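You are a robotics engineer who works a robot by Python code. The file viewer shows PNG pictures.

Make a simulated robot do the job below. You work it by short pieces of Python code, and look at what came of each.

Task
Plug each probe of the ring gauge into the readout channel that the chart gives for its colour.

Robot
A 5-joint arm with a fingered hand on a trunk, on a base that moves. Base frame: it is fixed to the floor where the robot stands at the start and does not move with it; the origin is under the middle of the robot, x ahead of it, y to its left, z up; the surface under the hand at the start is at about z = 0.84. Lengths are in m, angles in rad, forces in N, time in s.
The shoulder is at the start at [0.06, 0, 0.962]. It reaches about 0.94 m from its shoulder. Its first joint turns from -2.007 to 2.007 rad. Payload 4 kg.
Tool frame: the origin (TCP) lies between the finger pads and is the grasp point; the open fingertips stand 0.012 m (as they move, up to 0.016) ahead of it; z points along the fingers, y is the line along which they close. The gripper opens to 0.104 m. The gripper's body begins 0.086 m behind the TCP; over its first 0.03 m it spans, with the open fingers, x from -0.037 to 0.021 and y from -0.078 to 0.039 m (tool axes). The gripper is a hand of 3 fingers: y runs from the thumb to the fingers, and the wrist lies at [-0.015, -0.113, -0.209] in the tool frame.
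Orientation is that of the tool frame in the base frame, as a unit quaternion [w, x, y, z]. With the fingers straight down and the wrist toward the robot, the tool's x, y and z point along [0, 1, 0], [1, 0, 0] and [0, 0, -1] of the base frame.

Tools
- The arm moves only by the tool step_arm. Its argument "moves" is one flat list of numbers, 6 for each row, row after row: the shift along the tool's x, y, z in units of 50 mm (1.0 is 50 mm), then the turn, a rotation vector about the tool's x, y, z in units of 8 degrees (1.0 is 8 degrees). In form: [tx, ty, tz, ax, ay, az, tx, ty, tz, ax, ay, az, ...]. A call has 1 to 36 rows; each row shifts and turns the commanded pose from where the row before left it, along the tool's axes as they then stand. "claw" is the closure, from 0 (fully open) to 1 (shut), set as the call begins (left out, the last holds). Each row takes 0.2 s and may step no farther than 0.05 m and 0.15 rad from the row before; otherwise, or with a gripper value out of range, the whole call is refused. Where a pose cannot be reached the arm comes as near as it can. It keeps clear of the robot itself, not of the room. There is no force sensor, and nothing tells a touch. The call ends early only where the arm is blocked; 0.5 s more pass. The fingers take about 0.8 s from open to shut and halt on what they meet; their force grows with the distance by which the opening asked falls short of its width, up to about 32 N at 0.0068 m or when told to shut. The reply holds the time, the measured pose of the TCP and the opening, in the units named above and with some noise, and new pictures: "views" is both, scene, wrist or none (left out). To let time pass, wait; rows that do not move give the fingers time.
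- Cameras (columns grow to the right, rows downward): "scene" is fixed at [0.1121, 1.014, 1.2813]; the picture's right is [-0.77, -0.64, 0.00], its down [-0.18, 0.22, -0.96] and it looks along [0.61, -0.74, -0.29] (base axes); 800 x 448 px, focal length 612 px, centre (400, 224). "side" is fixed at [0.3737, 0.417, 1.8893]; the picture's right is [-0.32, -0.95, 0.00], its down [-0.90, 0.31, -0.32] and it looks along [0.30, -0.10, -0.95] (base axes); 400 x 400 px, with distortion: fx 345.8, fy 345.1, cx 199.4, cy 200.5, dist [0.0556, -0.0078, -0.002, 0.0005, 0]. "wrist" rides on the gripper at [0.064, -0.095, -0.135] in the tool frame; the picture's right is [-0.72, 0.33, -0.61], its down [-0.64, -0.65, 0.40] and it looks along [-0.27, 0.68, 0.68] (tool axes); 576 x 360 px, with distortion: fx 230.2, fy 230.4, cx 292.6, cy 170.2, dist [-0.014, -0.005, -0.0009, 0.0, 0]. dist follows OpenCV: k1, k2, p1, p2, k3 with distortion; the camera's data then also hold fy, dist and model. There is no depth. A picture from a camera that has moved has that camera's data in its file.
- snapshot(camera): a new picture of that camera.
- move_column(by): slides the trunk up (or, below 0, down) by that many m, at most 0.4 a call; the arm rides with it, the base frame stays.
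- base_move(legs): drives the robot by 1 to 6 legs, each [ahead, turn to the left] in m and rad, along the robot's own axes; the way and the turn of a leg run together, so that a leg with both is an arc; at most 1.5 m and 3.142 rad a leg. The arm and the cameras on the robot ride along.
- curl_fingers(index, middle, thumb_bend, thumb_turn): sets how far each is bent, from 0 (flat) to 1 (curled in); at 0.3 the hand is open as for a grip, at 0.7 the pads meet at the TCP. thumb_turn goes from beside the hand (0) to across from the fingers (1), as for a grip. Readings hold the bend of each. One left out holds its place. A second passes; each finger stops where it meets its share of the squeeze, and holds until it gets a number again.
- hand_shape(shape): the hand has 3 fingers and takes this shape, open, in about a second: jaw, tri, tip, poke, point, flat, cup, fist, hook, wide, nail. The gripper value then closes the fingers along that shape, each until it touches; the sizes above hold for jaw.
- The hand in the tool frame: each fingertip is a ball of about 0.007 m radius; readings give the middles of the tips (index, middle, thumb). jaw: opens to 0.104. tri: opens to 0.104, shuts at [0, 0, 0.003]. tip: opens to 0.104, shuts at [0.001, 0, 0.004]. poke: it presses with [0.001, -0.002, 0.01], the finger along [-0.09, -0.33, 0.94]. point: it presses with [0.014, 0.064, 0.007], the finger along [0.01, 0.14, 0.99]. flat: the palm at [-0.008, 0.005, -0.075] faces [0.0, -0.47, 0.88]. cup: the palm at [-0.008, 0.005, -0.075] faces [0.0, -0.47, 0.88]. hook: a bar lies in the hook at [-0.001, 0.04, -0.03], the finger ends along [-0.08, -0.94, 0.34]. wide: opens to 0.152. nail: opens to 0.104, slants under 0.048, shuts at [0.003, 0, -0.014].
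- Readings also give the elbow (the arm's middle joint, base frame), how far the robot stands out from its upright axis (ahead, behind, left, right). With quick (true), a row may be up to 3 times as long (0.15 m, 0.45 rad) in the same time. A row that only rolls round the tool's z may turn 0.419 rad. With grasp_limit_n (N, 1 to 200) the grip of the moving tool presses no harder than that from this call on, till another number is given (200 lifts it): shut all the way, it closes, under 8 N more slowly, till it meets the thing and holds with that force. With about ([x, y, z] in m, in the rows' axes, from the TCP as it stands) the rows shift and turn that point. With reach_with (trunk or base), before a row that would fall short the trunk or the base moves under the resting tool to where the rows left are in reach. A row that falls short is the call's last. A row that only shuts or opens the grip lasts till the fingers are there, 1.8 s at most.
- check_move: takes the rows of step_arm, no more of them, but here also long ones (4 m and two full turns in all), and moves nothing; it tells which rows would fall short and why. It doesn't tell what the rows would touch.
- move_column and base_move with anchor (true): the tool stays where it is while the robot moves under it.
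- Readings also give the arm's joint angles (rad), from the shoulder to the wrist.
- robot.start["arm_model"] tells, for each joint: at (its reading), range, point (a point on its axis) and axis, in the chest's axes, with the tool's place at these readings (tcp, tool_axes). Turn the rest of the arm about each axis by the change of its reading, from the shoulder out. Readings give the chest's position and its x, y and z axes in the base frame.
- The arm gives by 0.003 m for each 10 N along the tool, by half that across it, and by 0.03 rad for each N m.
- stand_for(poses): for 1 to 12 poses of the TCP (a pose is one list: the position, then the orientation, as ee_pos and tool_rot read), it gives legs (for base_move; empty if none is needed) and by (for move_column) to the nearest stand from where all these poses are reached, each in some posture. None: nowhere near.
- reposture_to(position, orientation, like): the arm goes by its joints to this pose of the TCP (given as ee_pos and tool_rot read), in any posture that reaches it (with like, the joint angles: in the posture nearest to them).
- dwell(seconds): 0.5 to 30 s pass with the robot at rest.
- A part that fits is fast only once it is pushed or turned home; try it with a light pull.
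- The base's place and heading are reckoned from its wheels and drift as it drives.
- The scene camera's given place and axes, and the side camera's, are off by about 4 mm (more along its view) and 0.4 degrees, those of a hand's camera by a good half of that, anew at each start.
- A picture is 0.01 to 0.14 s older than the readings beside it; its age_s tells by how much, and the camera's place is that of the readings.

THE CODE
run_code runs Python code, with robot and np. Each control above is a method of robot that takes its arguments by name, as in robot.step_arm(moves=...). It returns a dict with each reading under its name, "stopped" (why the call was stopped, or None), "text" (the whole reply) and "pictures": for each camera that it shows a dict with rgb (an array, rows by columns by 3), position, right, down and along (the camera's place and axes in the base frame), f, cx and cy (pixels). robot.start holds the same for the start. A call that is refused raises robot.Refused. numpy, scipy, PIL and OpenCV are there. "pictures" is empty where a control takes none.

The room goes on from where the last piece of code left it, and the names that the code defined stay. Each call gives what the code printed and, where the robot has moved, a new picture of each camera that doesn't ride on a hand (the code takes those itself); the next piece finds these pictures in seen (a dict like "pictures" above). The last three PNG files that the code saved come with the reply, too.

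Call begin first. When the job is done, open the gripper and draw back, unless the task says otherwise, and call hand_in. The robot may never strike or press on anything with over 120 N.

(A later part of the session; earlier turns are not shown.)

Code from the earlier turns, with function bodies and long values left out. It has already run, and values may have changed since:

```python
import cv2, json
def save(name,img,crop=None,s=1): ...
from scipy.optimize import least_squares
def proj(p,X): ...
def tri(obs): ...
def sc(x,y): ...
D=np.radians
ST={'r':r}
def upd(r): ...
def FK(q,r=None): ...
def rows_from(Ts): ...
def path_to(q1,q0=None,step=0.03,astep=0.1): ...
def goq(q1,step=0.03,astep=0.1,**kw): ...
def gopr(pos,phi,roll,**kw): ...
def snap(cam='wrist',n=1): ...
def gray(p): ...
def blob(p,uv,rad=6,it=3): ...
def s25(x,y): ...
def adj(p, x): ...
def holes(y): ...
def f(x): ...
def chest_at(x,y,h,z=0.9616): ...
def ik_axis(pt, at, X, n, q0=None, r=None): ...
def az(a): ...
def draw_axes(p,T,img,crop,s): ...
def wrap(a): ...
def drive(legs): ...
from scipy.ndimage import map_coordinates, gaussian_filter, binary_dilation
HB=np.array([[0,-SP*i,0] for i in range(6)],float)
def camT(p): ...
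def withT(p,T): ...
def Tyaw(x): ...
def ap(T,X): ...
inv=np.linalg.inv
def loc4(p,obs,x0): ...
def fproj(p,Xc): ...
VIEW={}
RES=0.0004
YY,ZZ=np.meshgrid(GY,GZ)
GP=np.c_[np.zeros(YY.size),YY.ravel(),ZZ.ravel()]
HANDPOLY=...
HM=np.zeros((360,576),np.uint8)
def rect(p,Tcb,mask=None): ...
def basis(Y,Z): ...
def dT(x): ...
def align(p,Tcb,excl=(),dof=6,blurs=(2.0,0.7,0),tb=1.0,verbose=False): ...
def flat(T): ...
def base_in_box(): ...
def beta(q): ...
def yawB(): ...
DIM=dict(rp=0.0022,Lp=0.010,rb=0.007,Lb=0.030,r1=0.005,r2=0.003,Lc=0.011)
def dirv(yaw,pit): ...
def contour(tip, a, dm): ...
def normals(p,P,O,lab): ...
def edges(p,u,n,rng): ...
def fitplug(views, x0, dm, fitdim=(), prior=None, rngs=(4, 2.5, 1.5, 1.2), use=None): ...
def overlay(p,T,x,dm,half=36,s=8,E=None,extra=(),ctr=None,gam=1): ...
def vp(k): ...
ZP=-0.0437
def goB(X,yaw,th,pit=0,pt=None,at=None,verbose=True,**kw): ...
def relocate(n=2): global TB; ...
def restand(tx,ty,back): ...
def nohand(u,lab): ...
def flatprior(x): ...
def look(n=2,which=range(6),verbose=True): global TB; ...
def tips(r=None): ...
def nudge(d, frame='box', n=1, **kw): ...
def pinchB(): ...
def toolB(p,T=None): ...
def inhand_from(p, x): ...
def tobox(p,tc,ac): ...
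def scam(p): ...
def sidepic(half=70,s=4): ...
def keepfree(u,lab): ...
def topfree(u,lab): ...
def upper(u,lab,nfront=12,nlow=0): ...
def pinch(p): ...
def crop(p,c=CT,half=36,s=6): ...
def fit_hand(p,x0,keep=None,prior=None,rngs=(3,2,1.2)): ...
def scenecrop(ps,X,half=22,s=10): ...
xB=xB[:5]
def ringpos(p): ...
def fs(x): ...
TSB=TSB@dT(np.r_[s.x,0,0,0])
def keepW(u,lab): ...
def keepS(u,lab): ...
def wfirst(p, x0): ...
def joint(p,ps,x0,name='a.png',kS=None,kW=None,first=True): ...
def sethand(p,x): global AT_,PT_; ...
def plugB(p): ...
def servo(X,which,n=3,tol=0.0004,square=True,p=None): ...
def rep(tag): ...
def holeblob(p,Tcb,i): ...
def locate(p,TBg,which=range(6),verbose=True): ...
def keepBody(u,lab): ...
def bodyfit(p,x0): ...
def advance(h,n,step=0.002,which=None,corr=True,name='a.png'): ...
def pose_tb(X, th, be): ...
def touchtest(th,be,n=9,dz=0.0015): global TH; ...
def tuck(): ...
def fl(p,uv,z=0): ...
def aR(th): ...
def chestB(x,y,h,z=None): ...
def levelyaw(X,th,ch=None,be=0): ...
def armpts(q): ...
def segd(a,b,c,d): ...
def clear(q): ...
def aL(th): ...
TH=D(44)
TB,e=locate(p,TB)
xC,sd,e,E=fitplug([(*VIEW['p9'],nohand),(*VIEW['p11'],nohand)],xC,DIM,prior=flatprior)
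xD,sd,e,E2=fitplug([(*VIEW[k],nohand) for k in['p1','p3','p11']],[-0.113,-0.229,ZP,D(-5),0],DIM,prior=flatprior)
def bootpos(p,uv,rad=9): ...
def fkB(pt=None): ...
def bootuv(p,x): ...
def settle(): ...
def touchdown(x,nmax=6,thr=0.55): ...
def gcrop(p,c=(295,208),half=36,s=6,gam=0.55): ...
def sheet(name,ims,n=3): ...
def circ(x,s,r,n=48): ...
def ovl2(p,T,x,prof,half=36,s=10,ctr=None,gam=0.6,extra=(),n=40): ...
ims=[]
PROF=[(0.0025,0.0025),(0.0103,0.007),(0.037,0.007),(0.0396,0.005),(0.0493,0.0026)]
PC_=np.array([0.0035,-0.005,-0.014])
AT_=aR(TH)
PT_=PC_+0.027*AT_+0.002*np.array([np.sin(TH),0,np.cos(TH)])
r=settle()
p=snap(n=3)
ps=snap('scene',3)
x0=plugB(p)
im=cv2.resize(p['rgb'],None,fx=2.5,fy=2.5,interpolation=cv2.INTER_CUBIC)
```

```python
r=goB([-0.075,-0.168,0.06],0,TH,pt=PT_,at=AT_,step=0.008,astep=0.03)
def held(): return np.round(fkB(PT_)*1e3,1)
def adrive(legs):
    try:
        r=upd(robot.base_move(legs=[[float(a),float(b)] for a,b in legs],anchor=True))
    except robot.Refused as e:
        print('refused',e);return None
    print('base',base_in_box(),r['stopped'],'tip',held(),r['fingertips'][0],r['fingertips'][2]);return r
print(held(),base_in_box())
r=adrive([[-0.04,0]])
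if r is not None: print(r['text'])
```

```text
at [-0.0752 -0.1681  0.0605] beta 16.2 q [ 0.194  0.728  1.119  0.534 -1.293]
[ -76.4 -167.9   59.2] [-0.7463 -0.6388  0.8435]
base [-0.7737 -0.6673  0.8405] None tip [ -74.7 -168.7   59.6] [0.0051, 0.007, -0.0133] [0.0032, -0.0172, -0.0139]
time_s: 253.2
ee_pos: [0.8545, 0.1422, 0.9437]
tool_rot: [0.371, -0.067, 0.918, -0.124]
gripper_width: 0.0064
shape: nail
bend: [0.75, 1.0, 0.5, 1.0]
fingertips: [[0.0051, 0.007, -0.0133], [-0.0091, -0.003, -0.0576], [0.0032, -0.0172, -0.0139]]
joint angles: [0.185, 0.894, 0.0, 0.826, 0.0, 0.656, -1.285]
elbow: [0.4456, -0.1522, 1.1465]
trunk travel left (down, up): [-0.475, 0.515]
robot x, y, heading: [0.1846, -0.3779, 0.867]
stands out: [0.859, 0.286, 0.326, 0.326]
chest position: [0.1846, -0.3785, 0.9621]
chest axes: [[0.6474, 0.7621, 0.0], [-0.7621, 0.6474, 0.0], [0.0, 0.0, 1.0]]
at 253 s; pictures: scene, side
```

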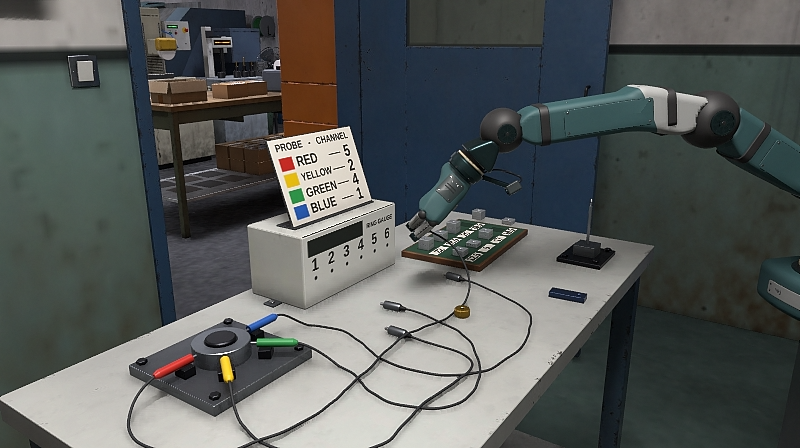

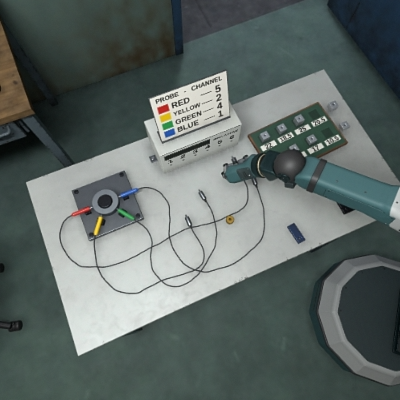

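```python
HOLD=np.array([-0.075,-0.168,0.06])
def square(): return goB(HOLD,0,TH,pt=PT_,at=AT_,step=0.008,astep=0.04)
r=adrive([[0,0.32]]);square()
r=adrive([[0,wrap(D(85)-base_in_box()[2])*1.03]]);square()
for i in range(3):
    r=adrive([[0.10,0]]);square()
print(base_in_box())
```

```text
base [-0.7752 -0.6697  1.0715] None tip [ -74.8 -168.    60.1] [0.0051, 0.007, -0.0133] [0.0032, -0.0172, -0.0139]
at [-0.0752 -0.1683  0.0604] beta 16.6 q [ 0.429  0.92   0.777  0.682 -1.299]
base [-0.7743 -0.6659  1.3355] None tip [ -71.9 -171.4   60.9] [0.0051, 0.007, -0.0133] [0.0032, -0.0172, -0.0139]
at [-0.0749 -0.1677  0.0586] beta 17.6 q [ 0.71   0.981  0.661  0.744 -1.316]
base [-0.7708 -0.6488  1.3395] None tip [ -77.2 -167.6   59.5] [0.0076, 0.006, -0.0144] [0.004, -0.0169, -0.0141]
at [-0.073  -0.1673  0.0592] beta 18.7 q [ 0.726  0.915  0.78   0.703 -1.34 ]
base [-0.7682 -0.6314  1.3325] None tip [ -74.8 -168.4   61.2] [0.004, 0.0074, -0.0138] [0.0036, -0.0152, -0.0143]
at [-0.0745 -0.1677  0.0606] beta 19.6 q [ 0.74   0.855  0.887  0.663 -1.353]
base [-0.7599 -0.6116  1.3265] None tip [ -74.5 -166.9   61. ] [0.0033, 0.0074, -0.0131] [0.0033, -0.0177, -0.0144]
at [-0.0748 -0.1683  0.0588] beta 20.5 q [ 0.756  0.798  0.991  0.627 -1.384]
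[-0.7599 -0.6117  1.3265]
at 266 s; pictures: scene, side
```

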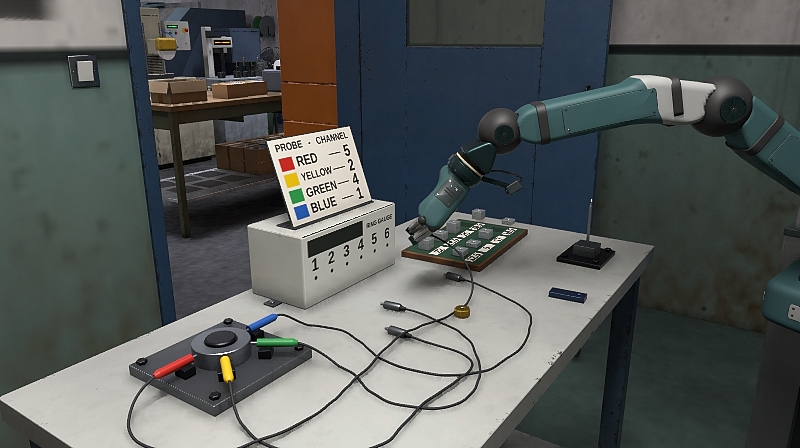

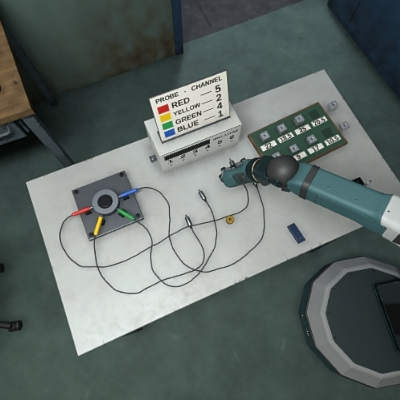

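```python
r=adrive([[0,wrap(D(87)-base_in_box()[2])]]);print(r['text'][-300:]);square()
def slide(dist,hold,leg=0.07):
    n=int(np.ceil(abs(dist)/leg));d=dist/n
    for i in range(n):
        b=base_in_box();sh=np.array([np.cos(b[2]),np.sin(b[2]),0])*d
        goB(hold-sh/2,0,TH,pt=PT_,at=AT_,step=0.012,astep=0.04,verbose=False)
        r=drive([[d,0]]);print(base_in_box(),held(),r['fingertips'][0],r['fingertips'][2])
        if r['stopped'] or r['gripper_width']<0.003: break
    return goB(hold,0,TH,pt=PT_,at=AT_,step=0.012,astep=0.04)
r=slide(0.28,HOLD)
p=snap(n=2);save('a.png',p['rgb'],None,2.5);print(proj(p,ap(TB,HB))*2.5)
```

```text
base [-0.7638 -0.6172  1.5215] None tip [ -73.8 -170.7   59.8] [0.0033, 0.0074, -0.0131] [0.0033, -0.0177, -0.0144]
58, -1.384]
elbow: [0.424, -0.1109, 1.1624]
trunk travel left (down, up): [-0.475, 0.515]
robot x, y, heading: [0.1932, -0.3275, 1.548]
stands out: [0.544, 0.286, 0.326, 0.652]
chest position: [0.1963, -0.3252, 0.963]
chest axes: [[0.0227, 0.9997, 0.0], [-0.9997, 0.0227, 0.0002], [0.0002, 0.0, 1.0]]
at [-0.0752 -0.1685  0.0595] beta 21.0 q [ 0.953  0.841  0.908  0.677 -1.396]
base [0.2013, -0.2495, 1.547] None
[-0.7536 -0.5394  1.5205] [ -74.  -132.6   60.2] [0.0033, 0.0074, -0.0131] [0.001, -0.0166, -0.0152]
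base [0.2016, -0.1817, 1.546] None
[-0.7515 -0.4717  1.5195] [ -72.8 -133.5   57.4] [0.0033, 0.0074, -0.0131] [0.0021, -0.0161, -0.0153]
base [0.1975, -0.1194, 1.547] None
[-0.754  -0.4093  1.5205] [ -74.8 -135.9   60.5] [0.0033, 0.0074, -0.0131] [0.0021, -0.0161, -0.0153]
base [0.2062, -0.0499, 1.544] None
[-0.7434 -0.34    1.5175] [ -74.1 -137.4   59.3] [0.0043, 0.0059, -0.0128] [0.0021, -0.0161, -0.0153]
at [-0.0764 -0.1687  0.0606] beta 37.5 q [ 1.293  0.485  1.491  0.555 -1.822]
[[930.3364 427.3003]
 [876.0785 460.2914]
 [816.2374 496.6091]
 [750.0013 536.7286]
 [676.4112 581.2042]
 [594.3533 630.6652]]
at 281 s; pictures: scene, side, a.png
```

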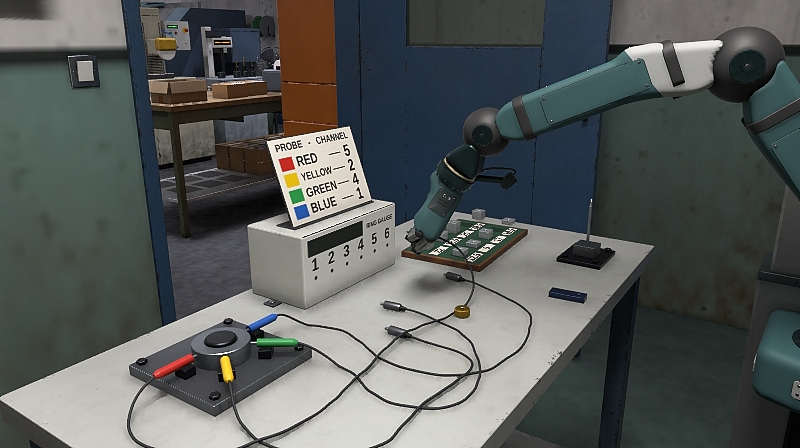

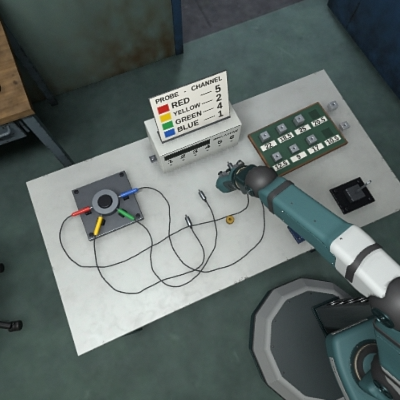

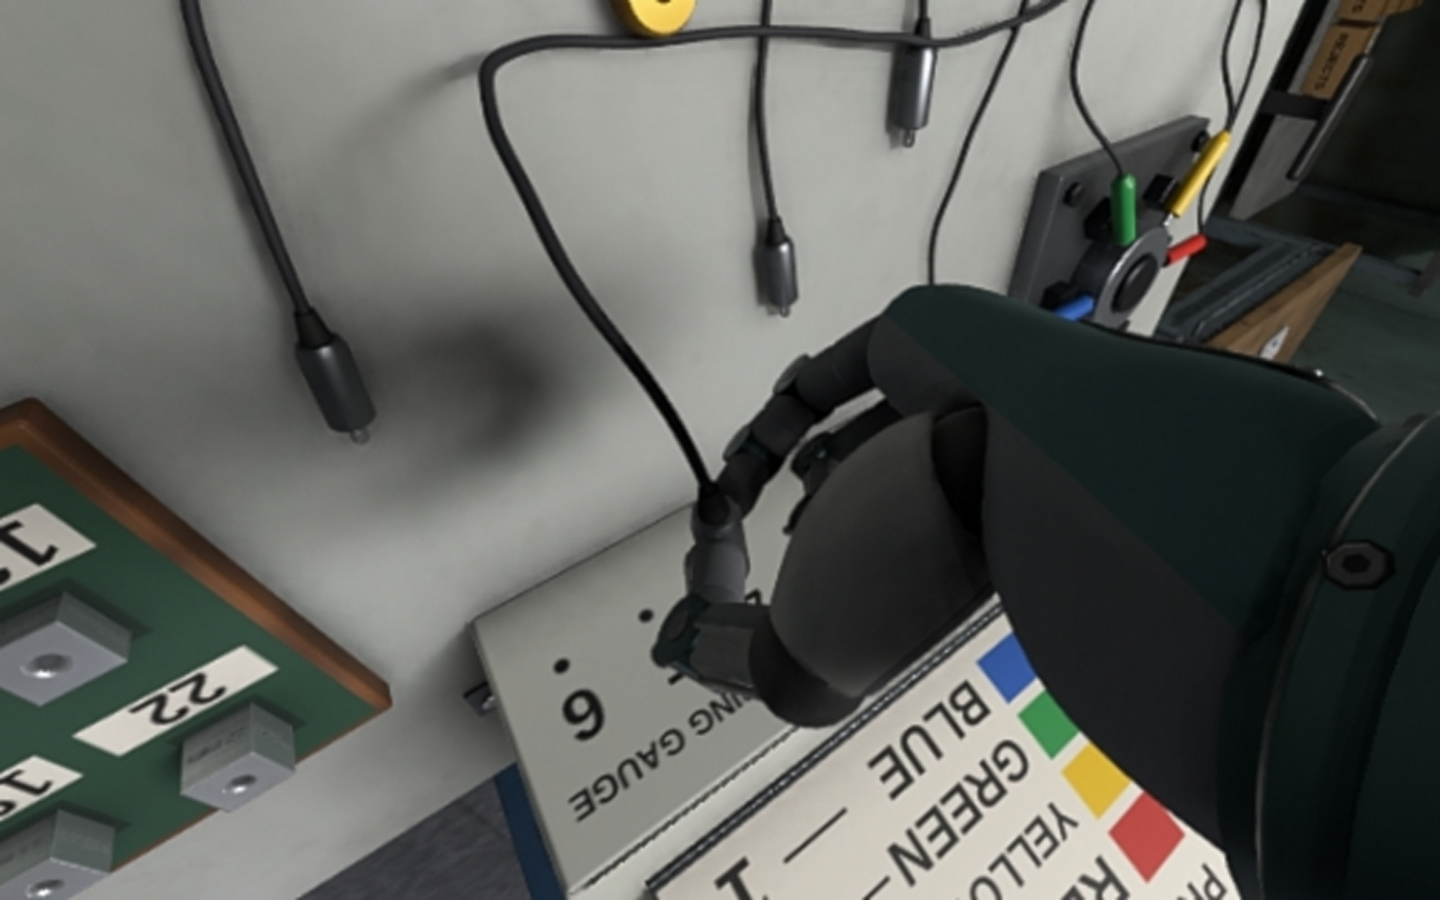

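```python
p12=p
HMn=HM.copy();HMo=np.zeros((360,576),np.uint8);cv2.fillPoly(HMo,[np.round(HANDPOLY).astype(np.int32)],1)
def nrect(p,Tcb,mask):
    uv=fproj(p,ap(Tcb,GP));g=gray(p);v=map_coordinates(g,[uv[:,1],uv[:,0]],order=3,mode='nearest').reshape(YY.shape)
    ok=((uv[:,0]>2)&(uv[:,0]<573)&(uv[:,1]>2)&(uv[:,1]<357)&(map_coordinates(mask,[uv[:,1],uv[:,0]],order=0,mode='nearest')==0)).reshape(YY.shape)
    ok&=(YY<0.023)&(YY>-0.234)&(ZZ<0.072)&(ZZ>-0.03)&~((YY>-0.136)&(ZZ>0.039))
    m=ok&(v>0.8*cv2.morphologyEx(v.astype(np.float32),cv2.MORPH_CLOSE,np.ones((25,25))))
    m=~binary_dilation(~m,iterations=3)
    bg=gaussian_filter(v*m,14)/np.maximum(gaussian_filter(m*1.,14),1e-4)
    U=uv.reshape(*YY.shape,2);J1=np.gradient(U,axis=0);J2=np.gradient(U,axis=1);res=np.abs(J1[...,0]*J2[...,1]-J1[...,1]*J2[...,0])
    return v/np.maximum(bg,1),ok*res**2*gaussian_filter((~binary_dilation(~ok,iterations=5))*1.,2)
acc=np.zeros(YY.shape);wt=np.zeros(YY.shape)
for k in ['p1','p3','p4','p5','p6','p7','p8','p9','p11']:
    v,w_=nrect(*VIEW[k],HMn if k=='p11' else HMo);acc+=v*w_;wt+=w_
TPL=np.where(wt>1e-7,acc/np.maximum(wt,1e-12),1.0)
gm=np.hypot(*np.gradient(gaussian_filter(TPL,2.5)))
SEL=(gm>0.006)&(wt>1e-6)&(YY<0.02)&(YY>-0.231)&(ZZ>-0.01)&((ZZ<0.038)|((YY<-0.14)&(ZZ>0.045)&(ZZ<0.066)));SEL[1::2]=False;SEL[:,1::2]=False
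save('a.png',np.clip(TPL*200,0,255).astype(np.uint8),None,2)
def squares(p,guess=None):
    im=p.get('f32',p['rgb']).astype(float);R_,G_,B_=im[...,0],im[...,1],im[...,2];out={}
    ms={'b':(B_>R_*1.6)&(B_>G_*1.3)&(B_>90),'g':(G_>R_*1.5)&(G_>B_*1.4)&(G_>80),'y':(R_>B_*2)&(G_>B_*1.7)&(G_>0.65*R_)&(R_>140),'r':(R_>G_*1.8)&(R_>B_*1.8)&(R_>120)}
    for k,m in ms.items():
        n,lb,st,ce=cv2.connectedComponentsWithStats(m.astype(np.uint8))
        if n<2: continue
        if guess is None: j=1+np.argmax(st[1:,4])
        else:
            d=np.linalg.norm(ce[1:]-guess[k],axis=1)+1e3*(st[1:,4]<60);j=1+np.argmin(d)
            if d.min()>40: continue
        x,y,w_,h,a=st[j]
        if x<2 or y<2 or x+w_>574 or y+h>358 or a<60: continue
        c=max(cv2.findContours((lb==j).astype(np.uint8),cv2.RETR_EXTERNAL,cv2.CHAIN_APPROX_NONE)[0],key=len)
        if a/cv2.contourArea(cv2.convexHull(c))<0.95: continue
        out[k]=ce[j]
    return out
SQ={}
for c in 'bgyr':
    ob=[]
    for k in ['W0','p5','p8']:
        s_=squares(VIEW[k][0],{'W0':dict(b=sc(225,72),g=sc(237,42),y=sc(250,14),r=(130,0)),'p5':dict(b=s25(862,260),g=s25(914,214),y=s25(966,168),r=s25(1018,121)),'p8':dict(b=s25(192,333),g=s25(130,275),y=s25(66,210),r=s25(20,130))}[k])
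        if c in s_: ob.append((vp(k),s_[c]))
    if len(ob)>=2: X,res=tri(ob);SQ[c]=X;print(c,X,res)
s_=squares(p12,dict(b=s25(1005,668),g=s25(1048,725),y=s25(1095,780),r=s25(1146,838)));print(s_)
```

```text
b [ 0.048  -0.0237  0.104 ] [array([-0.1, -0.2]), array([-0.2,  0.1]), array([ 0.3, -0.1])]
g [ 0.0579 -0.0237  0.1307] [array([-0.1, -0.2]), array([-0.2,  0.1]), array([ 0.3, -0.2])]
{'b': array([402.8393, 266.5804]), 'g': array([419.0476, 288.9079]), 'y': array([437.8963, 311.1778]), 'r': array([458.303, 333.375])}
at 281 s; pictures: a.png
```

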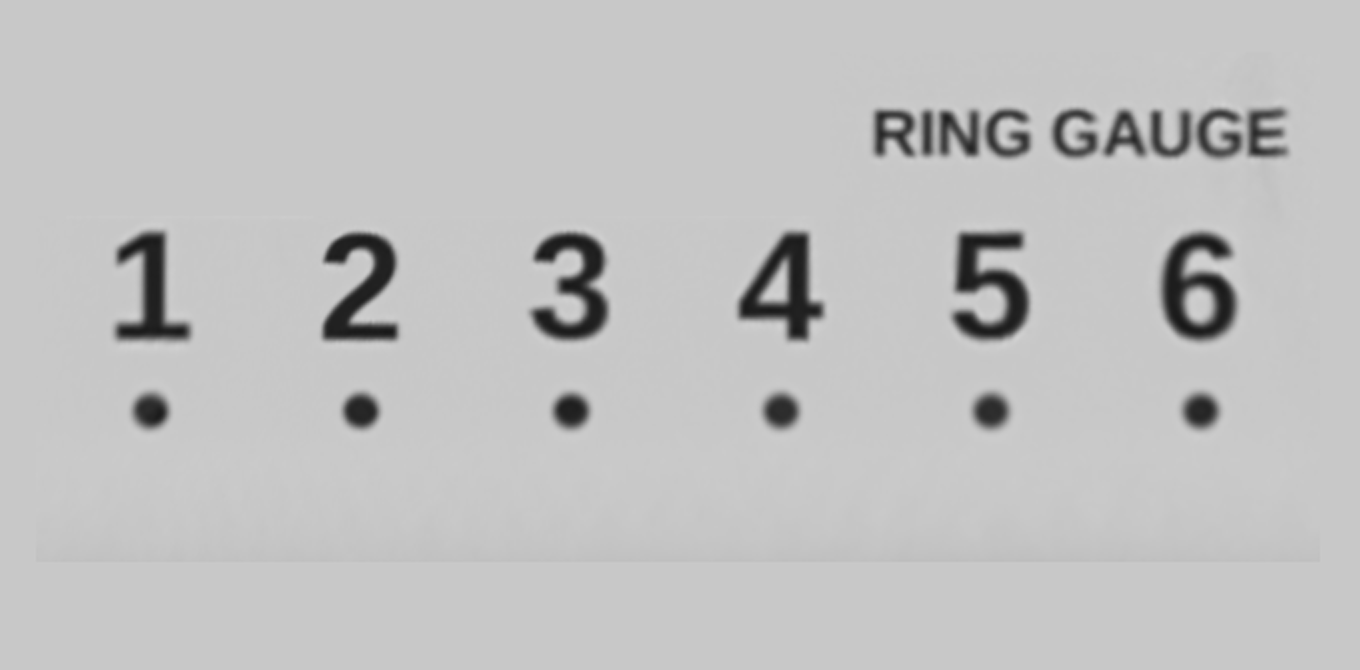

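```python
SQ['y']=2*SQ['g']-SQ['b'];SQ['r']=3*SQ['g']-2*SQ['b']
def locpts(p,X,U):
    s=least_squares(lambda x:(proj(p,ap(Tyaw(x),np.array(X)))-np.array(U)).ravel(),[*TB[:3,3],yawB()],x_scale=1e-3);print('fix',s.x,np.round(s.fun,2));return Tyaw(s.x)
TB=locpts(p12,[HB[4],HB[5],SQ['g'],SQ['y'],SQ['r']],[blob(p12,s25(646,615),5)[:2],blob(p12,s25(561,665),5)[:2],s_['g'],s_['y'],s_['r']])
HM[:]=0
for poly in ([(640,680),(645,625),(675,585),(675,500),(715,440),(790,345),(880,270),(1440,300),(1440,900),(1200,900),(1010,620),(930,680),(830,742),(700,712)],):
    cv2.fillPoly(HM,[np.round(np.array([s25(*u) for u in poly])).astype(np.int32)],1)
PLUGGED=[]
def align2(p,TBg,blurs=(2.0,0.8,0),ysd=0.001,verbose=True):
    g0=gray(p);Tcb=inv(camT(p))@TBg;P=GP[SEL.ravel()];uv=fproj(p,ap(Tcb,P))
    ok=(uv[:,0]>5)&(uv[:,0]<570)&(uv[:,1]>5)&(uv[:,1]<354)&(map_coordinates(HM,[uv[:,1],uv[:,0]],order=0,mode='nearest')==0)
    for h in PLUGGED:
        e=fproj(p,ap(Tcb,np.array([HB[h],HB[h]-[0.04,0,0]])));a,b=e;t_=np.clip((uv-a)@(b-a)/((b-a)@(b-a)),0,1)
        ok&=np.linalg.norm(uv-a-t_[:,None]*(b-a),axis=1)>0.0105*p['f']/ap(Tcb,HB[h])[2]
    P=P[ok];assert len(P)>250,len(P)
    c=P.mean(0);Pc=P-c;Bm=np.c_[np.ones(len(P)),Pc[:,1]/0.05,Pc[:,2]/0.05];x=np.zeros(4)
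    scale=np.median(np.linalg.norm(ap(Tcb,P),axis=1))/p['f']/RES
    def Tx(x):
        T=Tyaw(x);T[:3,3]+=c-T[:3,:3]@c;return T
    for bl in blurs:
        g=gaussian_filter(g0,bl) if bl else g0;t=gaussian_filter(TPL,np.hypot(0.3,bl*scale))[SEL][ok]
        A=np.c_[Bm*t[:,None],np.ones(len(t))];W=np.ones(len(t));sg=5.
        def samp(x):
            u=fproj(p,ap(Tcb@Tx(x),P));return map_coordinates(g,[u[:,1],u[:,0]],order=1,mode='nearest')
        for it in range(15):
            v=samp(x);J=[(samp(x+e)-samp(x-e))/(2*e.sum()) for e in np.diag([1e-4,1e-4,1e-4,1e-3])]
            M=np.c_[np.array(J).T,-A];pr=np.zeros(M.shape[1]);pr[3]=1/ysd
            sol=np.linalg.lstsq(np.vstack([M*W[:,None]/(sg*4),pr]),np.r_[-v*W/(sg*4),-x[3]/ysd],rcond=None)[0]
            res=M@sol+v;sg=1.48*np.median(np.abs(res));W=1/np.sqrt(1+(res/(2*sg))**2);x+=sol[:4]
            if np.abs(sol[:3]).max()<5e-6: break
    if verbose: print('align mm',np.round(x[:3]*1e3,2),'yaw',round(x[3],4),'sg',round(sg,1),'n',len(P))
    assert np.linalg.norm(x[:3])<0.01
    return TBg@Tx(x)
def look(n=2,which=None,verbose=True):
    global TB
    p=snap(n=n);TB=align2(p,TB,verbose=verbose);return p
TB=align2(p12,TB);print('base',base_in_box())
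r=goB(HB[4]+[-0.02,0,0],0,TH,pt=PT_,at=AT_,step=0.008,astep=0.03);r=settle()
p=look(3);ps=snap('scene',3);x0=plugB(p);print(x0,r['fingertips'])
save('a.png',np.hstack([ovl2(p,inv(camT(p))@TB,x0,PROF,half=38,s=10),ovl2(ps,TSB,x0,PROF,half=19,s=20,n=16,gam=0.8)]))
save('b.png',p['rgb'],None,2.5)
```

```text
fix [ 0.9576  0.291   0.8905 -0.0095] [-0.01  0.28 -0.06 -0.03  1.31 -0.95  0.2  -0.62 -1.35  1.24]
align mm [-1.4   0.15  0.88] yaw 0.0017 sg 4.2 n 2290
base [-0.747  -0.3468  1.5518]
at [-0.0193 -0.1683  0.0006] beta 37.9 q [ 1.339  0.737  1.246  0.557 -1.843]
align mm [ 0.03  2.33 -0.11] yaw 0.0013 sg 6.0 n 2317
[-0.0197 -0.171  -0.0006  0.0046 -0.0038] [[0.0033, 0.0069, -0.0132], [-0.0091, -0.003, -0.0576], [0.0032, -0.0174, -0.015]]
at 284 s; pictures: scene, side, a.png, b.png
```

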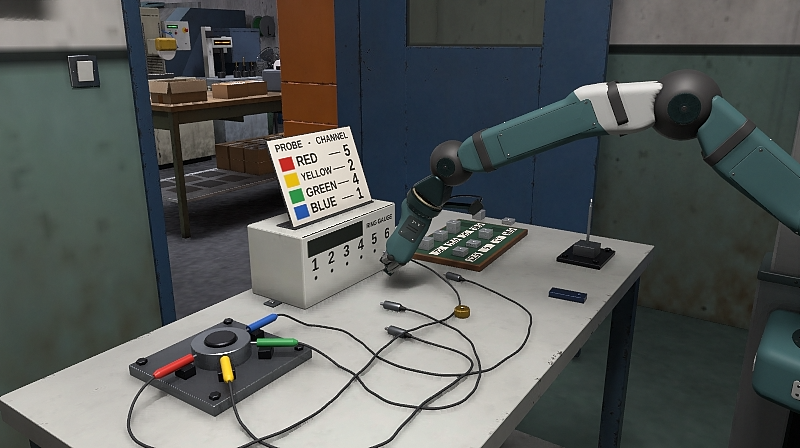

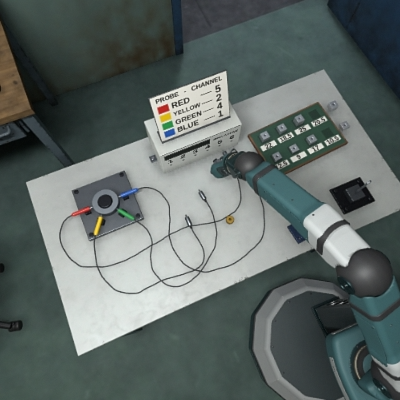

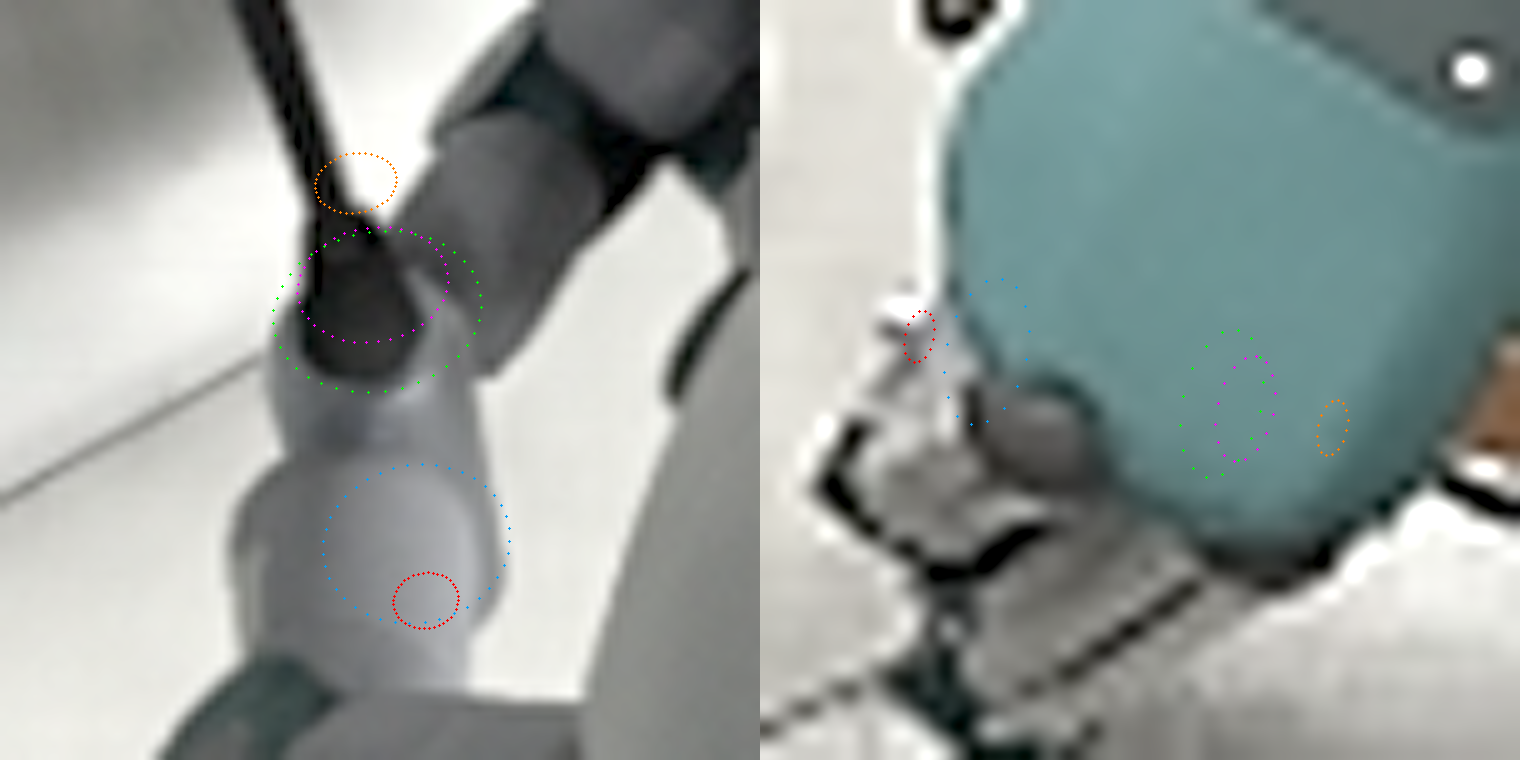

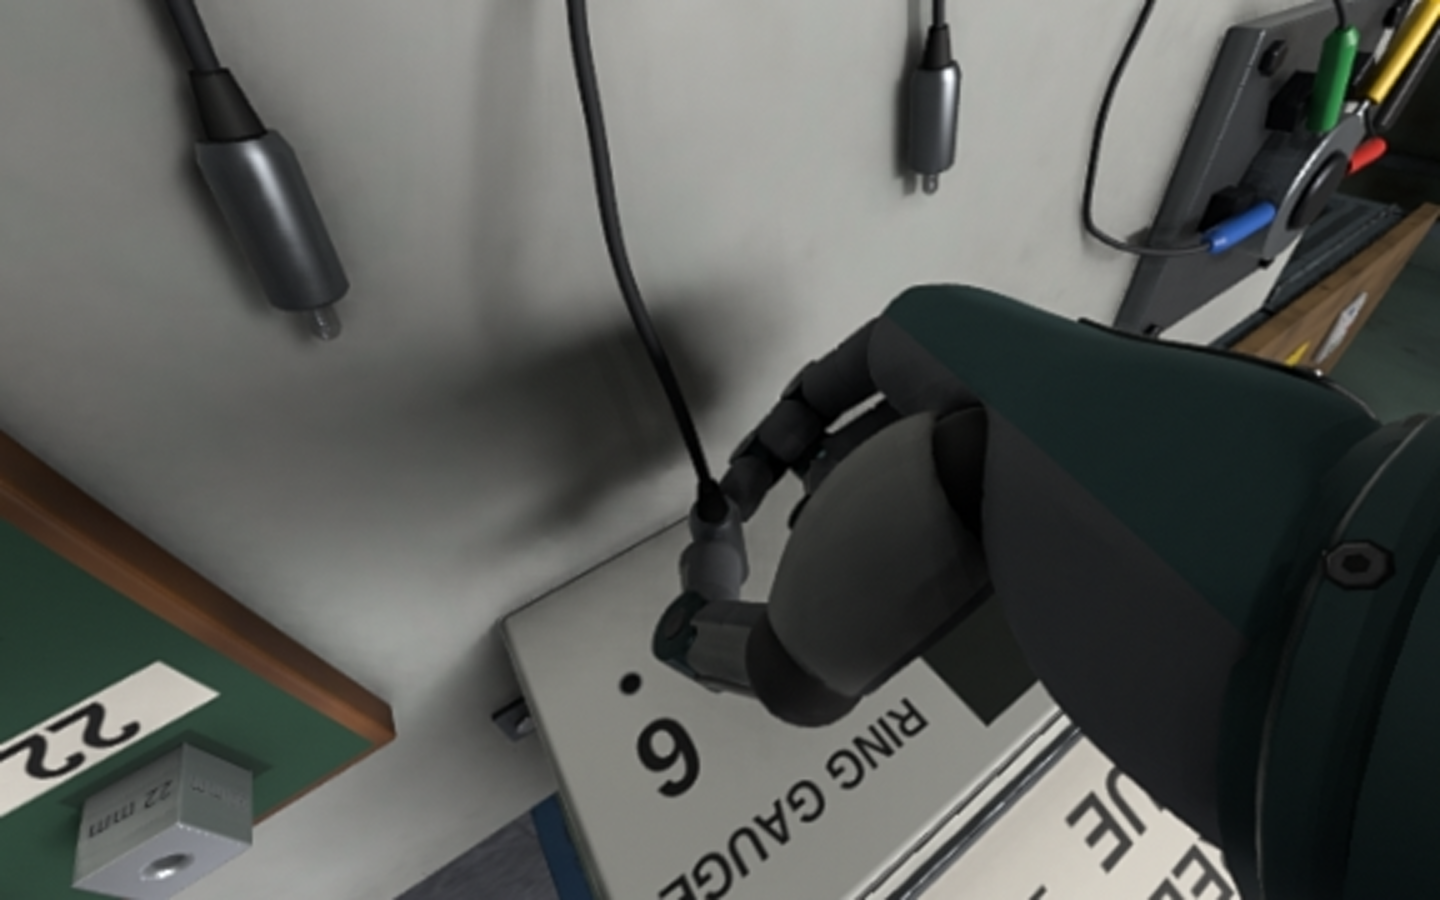

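```python
def contourR(tip,a):
    # camera frame. groups: 0 right side,1 front rim,2 left side,3 boot base,4 boot left,5 boot right, 6 pin
    c=-tip-a*(-tip@a);dist=np.linalg.norm(c);e1=c/dist;e2=np.cross(a,e1)
    if e2[0]<0: e2=-e2
    G=[]
    def side(s,r,sg,slope=0):
        h=-(-(tip-a*s)@a);ca=np.clip((r-slope*h)/dist,-1,1)   # cone-corrected tangent
        return tip-a*s+r*(e1*ca+sg*e2*np.sqrt(1-ca*ca))
    arc=lambda s,r,t:tip-a*s+r*(e1*np.cos(t)+e2*np.sin(t))
    G.append([side(s,.007,1) for s in np.linspace(.0125,.034,10)])
    G.append([arc(.0103,.007,t) for t in np.linspace(1.35,0.85,5)])
    G.append([side(s,.007,-1) for s in np.linspace(.029,.036,4)])
    G.append([arc(.0396,.005,t) for t in np.linspace(-1.5,1.5,11)])
    k=(.005-.0026)/.0097
    G.append([side(s,.005-k*(s-.0396),-1,k) for s in np.linspace(.044,.0485,4)])
    G.append([side(s,.005-k*(s-.0396),1,k) for s in np.linspace(.041,.045,3)])
    return [np.array(g) for g in G]
def uR(p,T,x):
    tip=ap(T,x[:3]);a=T[:3,:3]@dirv(x[3],x[4]);G=contourR(tip,a);U=[fproj(p,g) for g in G];N=[]
    cs=fproj(p,np.array([tip-a*s for s in(.023,.014,.032,.0396,.046,.043)]))
    for u,c in zip(U,cs):
        t=np.gradient(u,axis=0);m=np.c_[t[:,1],-t[:,0]];m/=np.linalg.norm(m,axis=1)[:,None];N.append(m*np.sign((m*(u-c)).sum(1))[:,None])
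    return np.vstack(U),np.vstack(N),np.concatenate([[i]*len(u) for i,u in enumerate(U)])
def edgesR(p,u,n,rng):
    g=np.log(gray(p)+15)*60;s=np.arange(-rng,rng+.01,0.1);q=u[:,None]+n[:,None]*s[None,:,None]
    g=gray(p);f=lambda q:map_coordinates(g,[q[...,1],q[...,0]],order=3,mode='nearest')
    gr=f(q+0.5*n[:,None])-f(q-0.5*n[:,None]);k=gr.argmax(1);st=gr.max(1)
    return u+n*s[k][:,None],(k>0)&(k<len(s)-1)&(st>5),st
def fitR(p,x0,prior,rngs=(5,3,2,1.2),extra=None):
    T=inv(camT(p))@TB;x=np.array(x0)
    for rng in rngs:
        u,n,g=uR(p,T,x);e,ok,st=edgesR(p,u,n,rng);w_=np.minimum(st/14,1)
        def f(x):
            r_=[(((uR(p,T,x)[0]-e)*n).sum(1)*w_)[ok]/0.25,prior(x)]
            if extra: r_.append(extra(x))
            return np.concatenate(r_)
        s=least_squares(f,x,x_scale=[1e-3]*3+[.03,.03],loss='soft_l1');x=s.x
    cov=np.linalg.pinv(s.jac.T@s.jac)
    return x,np.sqrt(np.diag(cov)),np.sqrt(np.mean(s.fun[:ok.sum()]**2))*.25,(e,n,ok)
def showR(p,x,E,half=30,s=12,c=(288,212)):
    im=gcrop(p,c,half,s,0.55).copy();T=inv(camT(p))@TB;to=lambda q:tuple(int(round(v)) for v in (q-np.array(c)+half+.5)*s-.5)
    for q in uR(p,T,x)[0]: cv2.circle(im,to(q),2,(255,0,0),-1)
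    for q in E[0][E[2]]: cv2.circle(im,to(q),1,(0,200,0),-1)
    for q in fproj(p,ap(T,circ(x,.0025,.0025,16))): cv2.circle(im,to(q),1,(0,128,255),-1)
    for q in fproj(p,ap(T,HB)): cv2.drawMarker(im,to(q),(255,255,0),cv2.MARKER_CROSS,12,1)
    return im
def handprior(p,x0,sy=0.0008,sa=0.08):
    Tt=inv(toolB(p));ym=0.5*(ST['r']['fingertips'][0][1]+ST['r']['fingertips'][2][1])
    return lambda x:np.array([(ap(Tt,x[:3]-0.026*dirv(x[3],x[4]))[1]-ym)/sy,(x[3]-x0[3])/sa,(x[4]-x0[4])/sa])
x1=x0+[0.003,0,0,0,0]
x,sd,e,E=fitR(p,x1,handprior(p,x0));print(np.round(x[:3]*1e3,2),np.degrees(x[3:]),sd,e);im1=showR(p,x,E);sethand(p,x)
x2,sd,e,E=fitR(p,x,handprior(p,x0,sy=0.01));print(np.round(x2[:3]*1e3,2),np.degrees(x2[3:]),sd,e)
save('a.png',np.hstack([im1,showR(p,x2,E)]))
for yw,pt in [(0,0),(20,0),(35,0),(50,0),(35,20),(20,30),(0,40)]:
    q,e=ik_axis(PT_,AT_,ap(TB,[-0.05,-0.15,0.02]),TB[:3,:3]@dirv(D(yw),D(pt)));T=inv(TB)@FK(q)
    v=ap(inv(T),inv(TSB)[:3,3]);v/=np.linalg.norm(v);up=np.cross(AT_,[0,1,0]);up*=-np.sign(up[2])
    print(yw,pt,'e %.3f beta %.0f'%(e,beta(q)),'view fwd,left,up',np.round([v@AT_,v[1],v@up],2),q)
```

```text
[ -14.31 -171.18   -0.86] [0.8524 1.8942] [0.0013 0.0005 0.0008 0.0082 0.011 ] 0.37927832716611903
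in hand [-0.0181 -0.005   0.0102] [-0.7433 -0.0148  0.6688]
[ -11.78 -170.21   -2.31] [1.0815 2.4761] [0.0023 0.0009 0.0014 0.0085 0.0141] 0.37882696279295475
0 0 e 0.000 beta 36 view fwd,left,up [-0.53  0.44  0.73] [ 1.298   0.6315  1.3494  0.5868 -1.7784]
20 0 e 0.000 beta 50 view fwd,left,up [-0.23  0.34  0.91] [ 1.3107  0.6063  1.411   0.5675 -2.2049]
35 0 e 0.000 beta 60 view fwd,left,up [0.02 0.18 0.98] [ 1.3268  0.5743  1.5024  0.4623 -2.536 ]
50 0 e 0.000 beta 75 view fwd,left,up [ 0.26 -0.08  0.96] [ 1.348   0.5418  1.6413  0.2256 -2.8942]
35 20 e 0.000 beta 60 view fwd,left,up [0.13 0.08 0.99] [ 1.3251  0.5487  1.7784 -0.1551 -2.5047]
20 30 e 0.000 beta 44 view fwd,left,up [-0.03  0.24  0.97] [ 1.31    0.5652  1.8099 -0.3153 -2.1873]
0 40 e 0.000 beta 23 view fwd,left,up [-0.19  0.38  0.91] [ 1.2995  0.611   1.8527 -0.6012 -1.8516]
at 284 s; pictures: a.png
```

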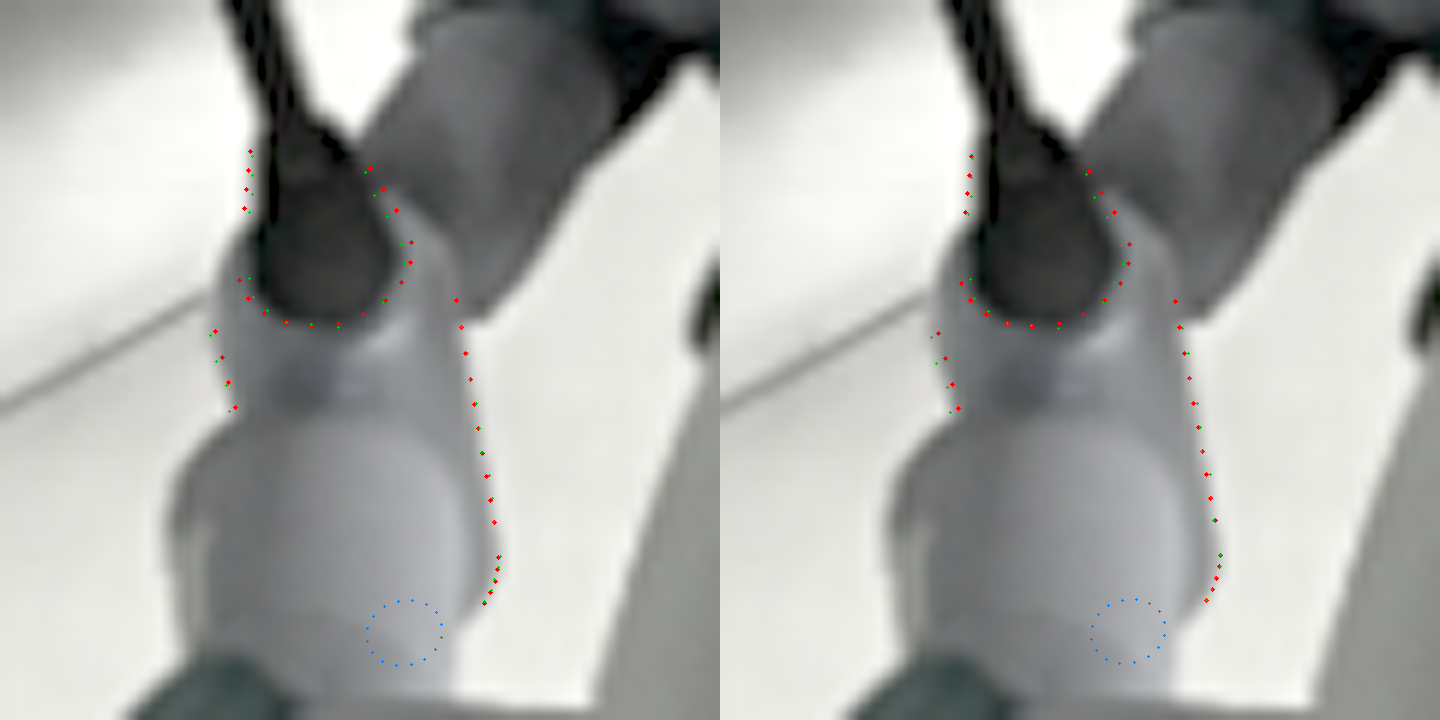

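```python
BT=dict(s1=.0396,r1=.0046,s2=.0493,r2=.0025,s0=.0103,rb=.007)
def contourR(tip,a):
    c=-tip-a*(-tip@a);dist=np.linalg.norm(c);e1=c/dist;e2=np.cross(a,e1)
    if e2[0]<0: e2=-e2
    G=[];rb=BT['rb'];s1,r1=BT['s1'],BT['r1']
    def side(s,r,sg,slope=0):
        h=(tip-a*s)@a;ca=np.clip((r-slope*h)/dist,-1,1)
        return tip-a*s+r*(e1*ca+sg*e2*np.sqrt(1-ca*ca))
    arc=lambda s,r,t:tip-a*s+r*(e1*np.cos(t)+e2*np.sin(t))
    G.append([side(s,rb,1) for s in np.linspace(.0125,.034,10)])
    G.append([arc(BT['s0'],rb,t) for t in np.linspace(1.3,0.7,5)])
    G.append([side(s,rb,-1) for s in np.linspace(.029,.036,4)])
    G.append([arc(s1,r1,t) for t in np.linspace(-1.4,1.4,11)])
    k=(r1-BT['r2'])/(BT['s2']-s1)
    G.append([side(s,r1-k*(s-s1),-1,k) for s in np.linspace(.044,.0485,4)])
    G.append([side(s,r1-k*(s-s1),1,k) for s in np.linspace(.042,.046,3)])
    return [np.array(g) for g in G]
T=inv(camT(p))@TB;ims=[]
for nm,xx,pp,TT in [('D',xD,p,T),('D',xD,*VIEW['p11']),('B',xB,p,T),('D',xD,p12,inv(camT(p12))@align2(p12,TB))]:
    xx1=fitplug([(pp,TT,lambda u,lab:lab!=3)],xx,DIM,prior=lambda x:np.array([(x[2]-ZP)/0.0002,x[4]/0.005]),rngs=(7,4,2,1.2))[0]
    u,n,g=uR(pp,TT,xx1);e,ok,st=edgesR(pp,u,n,2.5);d=((e-u)*n).sum(1);dep=ap(TT,xx1[:3]-0.04*dirv(xx1[3],0))[2]
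    print(nm,xx1,'mm/px %.2f'%(dep/230*1e3),[np.round(d[(g==i)&ok],1).tolist() for i in range(6)])
xh=x.copy();ph=p
r=goB([-0.045,-0.15,0.02],D(35),TH,pt=PT_,at=AT_,step=0.008,astep=0.04);r=settle()
p=snap(n=3);ps=snap('scene',4);x0=plugB(p)
save('a.png',np.hstack([ovl2(p,inv(camT(p))@TB,x0,PROF,half=38,s=10),ovl2(ps,TSB,x0,PROF,half=19,s=20,n=16,gam=0.8)]))
save('b.png',p['rgb'],None,2.5)
```

```text
align mm [-0.04 -2.33  0.11] yaw 0.0013 sg 4.0 n 2218
D [-0.1144 -0.2342 -0.0437 -0.1196 -0.0023] mm/px 0.42 [[0.1, 0.1, 0.2, 0.1, 0.0, 0.1, 0.0, -0.1, 0.0, 0.0], [-0.6, -0.6, -0.3, 0.0, 0.3], [-0.5], [0.9, 0.2, -0.1, -0.1, -0.3, 0.0, -0.2, 0.0, -1.1, -1.0, -0.9], [1.2, 1.3, 1.7, 1.9], [-0.5, -0.4, 0.0]]
D [-0.1151 -0.2328 -0.0437 -0.1284 -0.    ] mm/px 0.60 [[0.1, 0.1, 0.1, 0.1, 0.1, 0.1, 0.0, -0.1, -0.1, 0.0], [-0.1, -0.2, -0.2, -0.1, 0.1], [], [2.2, 1.8, 1.4, 1.2, 1.1, 0.9, 0.9, 0.9, 1.2, -0.4], [0.8, 0.8, 1.1, 1.1], [-0.4, -0.4, -0.1]]
B [-0.0962 -0.0529 -0.0437  0.1099 -0.0045] mm/px 0.74 [[0.2, 0.1, 0.0, 0.0, 0.1, 0.0, -0.1, 0.2, 0.1, -0.1], [-0.2, -0.2, -0.1, 0.2, 0.2], [2.4], [1.3, 0.3, 0.1, 0.1, 0.2, 0.3, 0.3, 0.3, 0.3, 0.2, 0.0], [0.1, 0.4, 0.3, 0.6], [-0.5, -0.4, -0.1]]
D [-0.1145 -0.2339 -0.0437 -0.1217 -0.0009] mm/px 0.75 [[0.4, 0.2, 0.3, 0.1, 0.1, 0.3, 0.2, 0.1, 0.1, 0.1], [0.0, -0.1, 0.0, 0.1, 0.1], [0.2, 0.1, 0.2, 0.2], [1.7, 0.2, 0.1, 0.6, 0.7, 0.5, 0.6, 0.5, 0.7, 0.0, 2.4], [0.1, 0.4, 0.4, 0.4], [-0.2, -0.1, 0.0]]
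at [-0.046  -0.1517  0.0202] beta 60.3 q [ 1.328  0.588  1.477  0.475 -2.538]
at 289 s; pictures: scene, side, a.png, b.png
```

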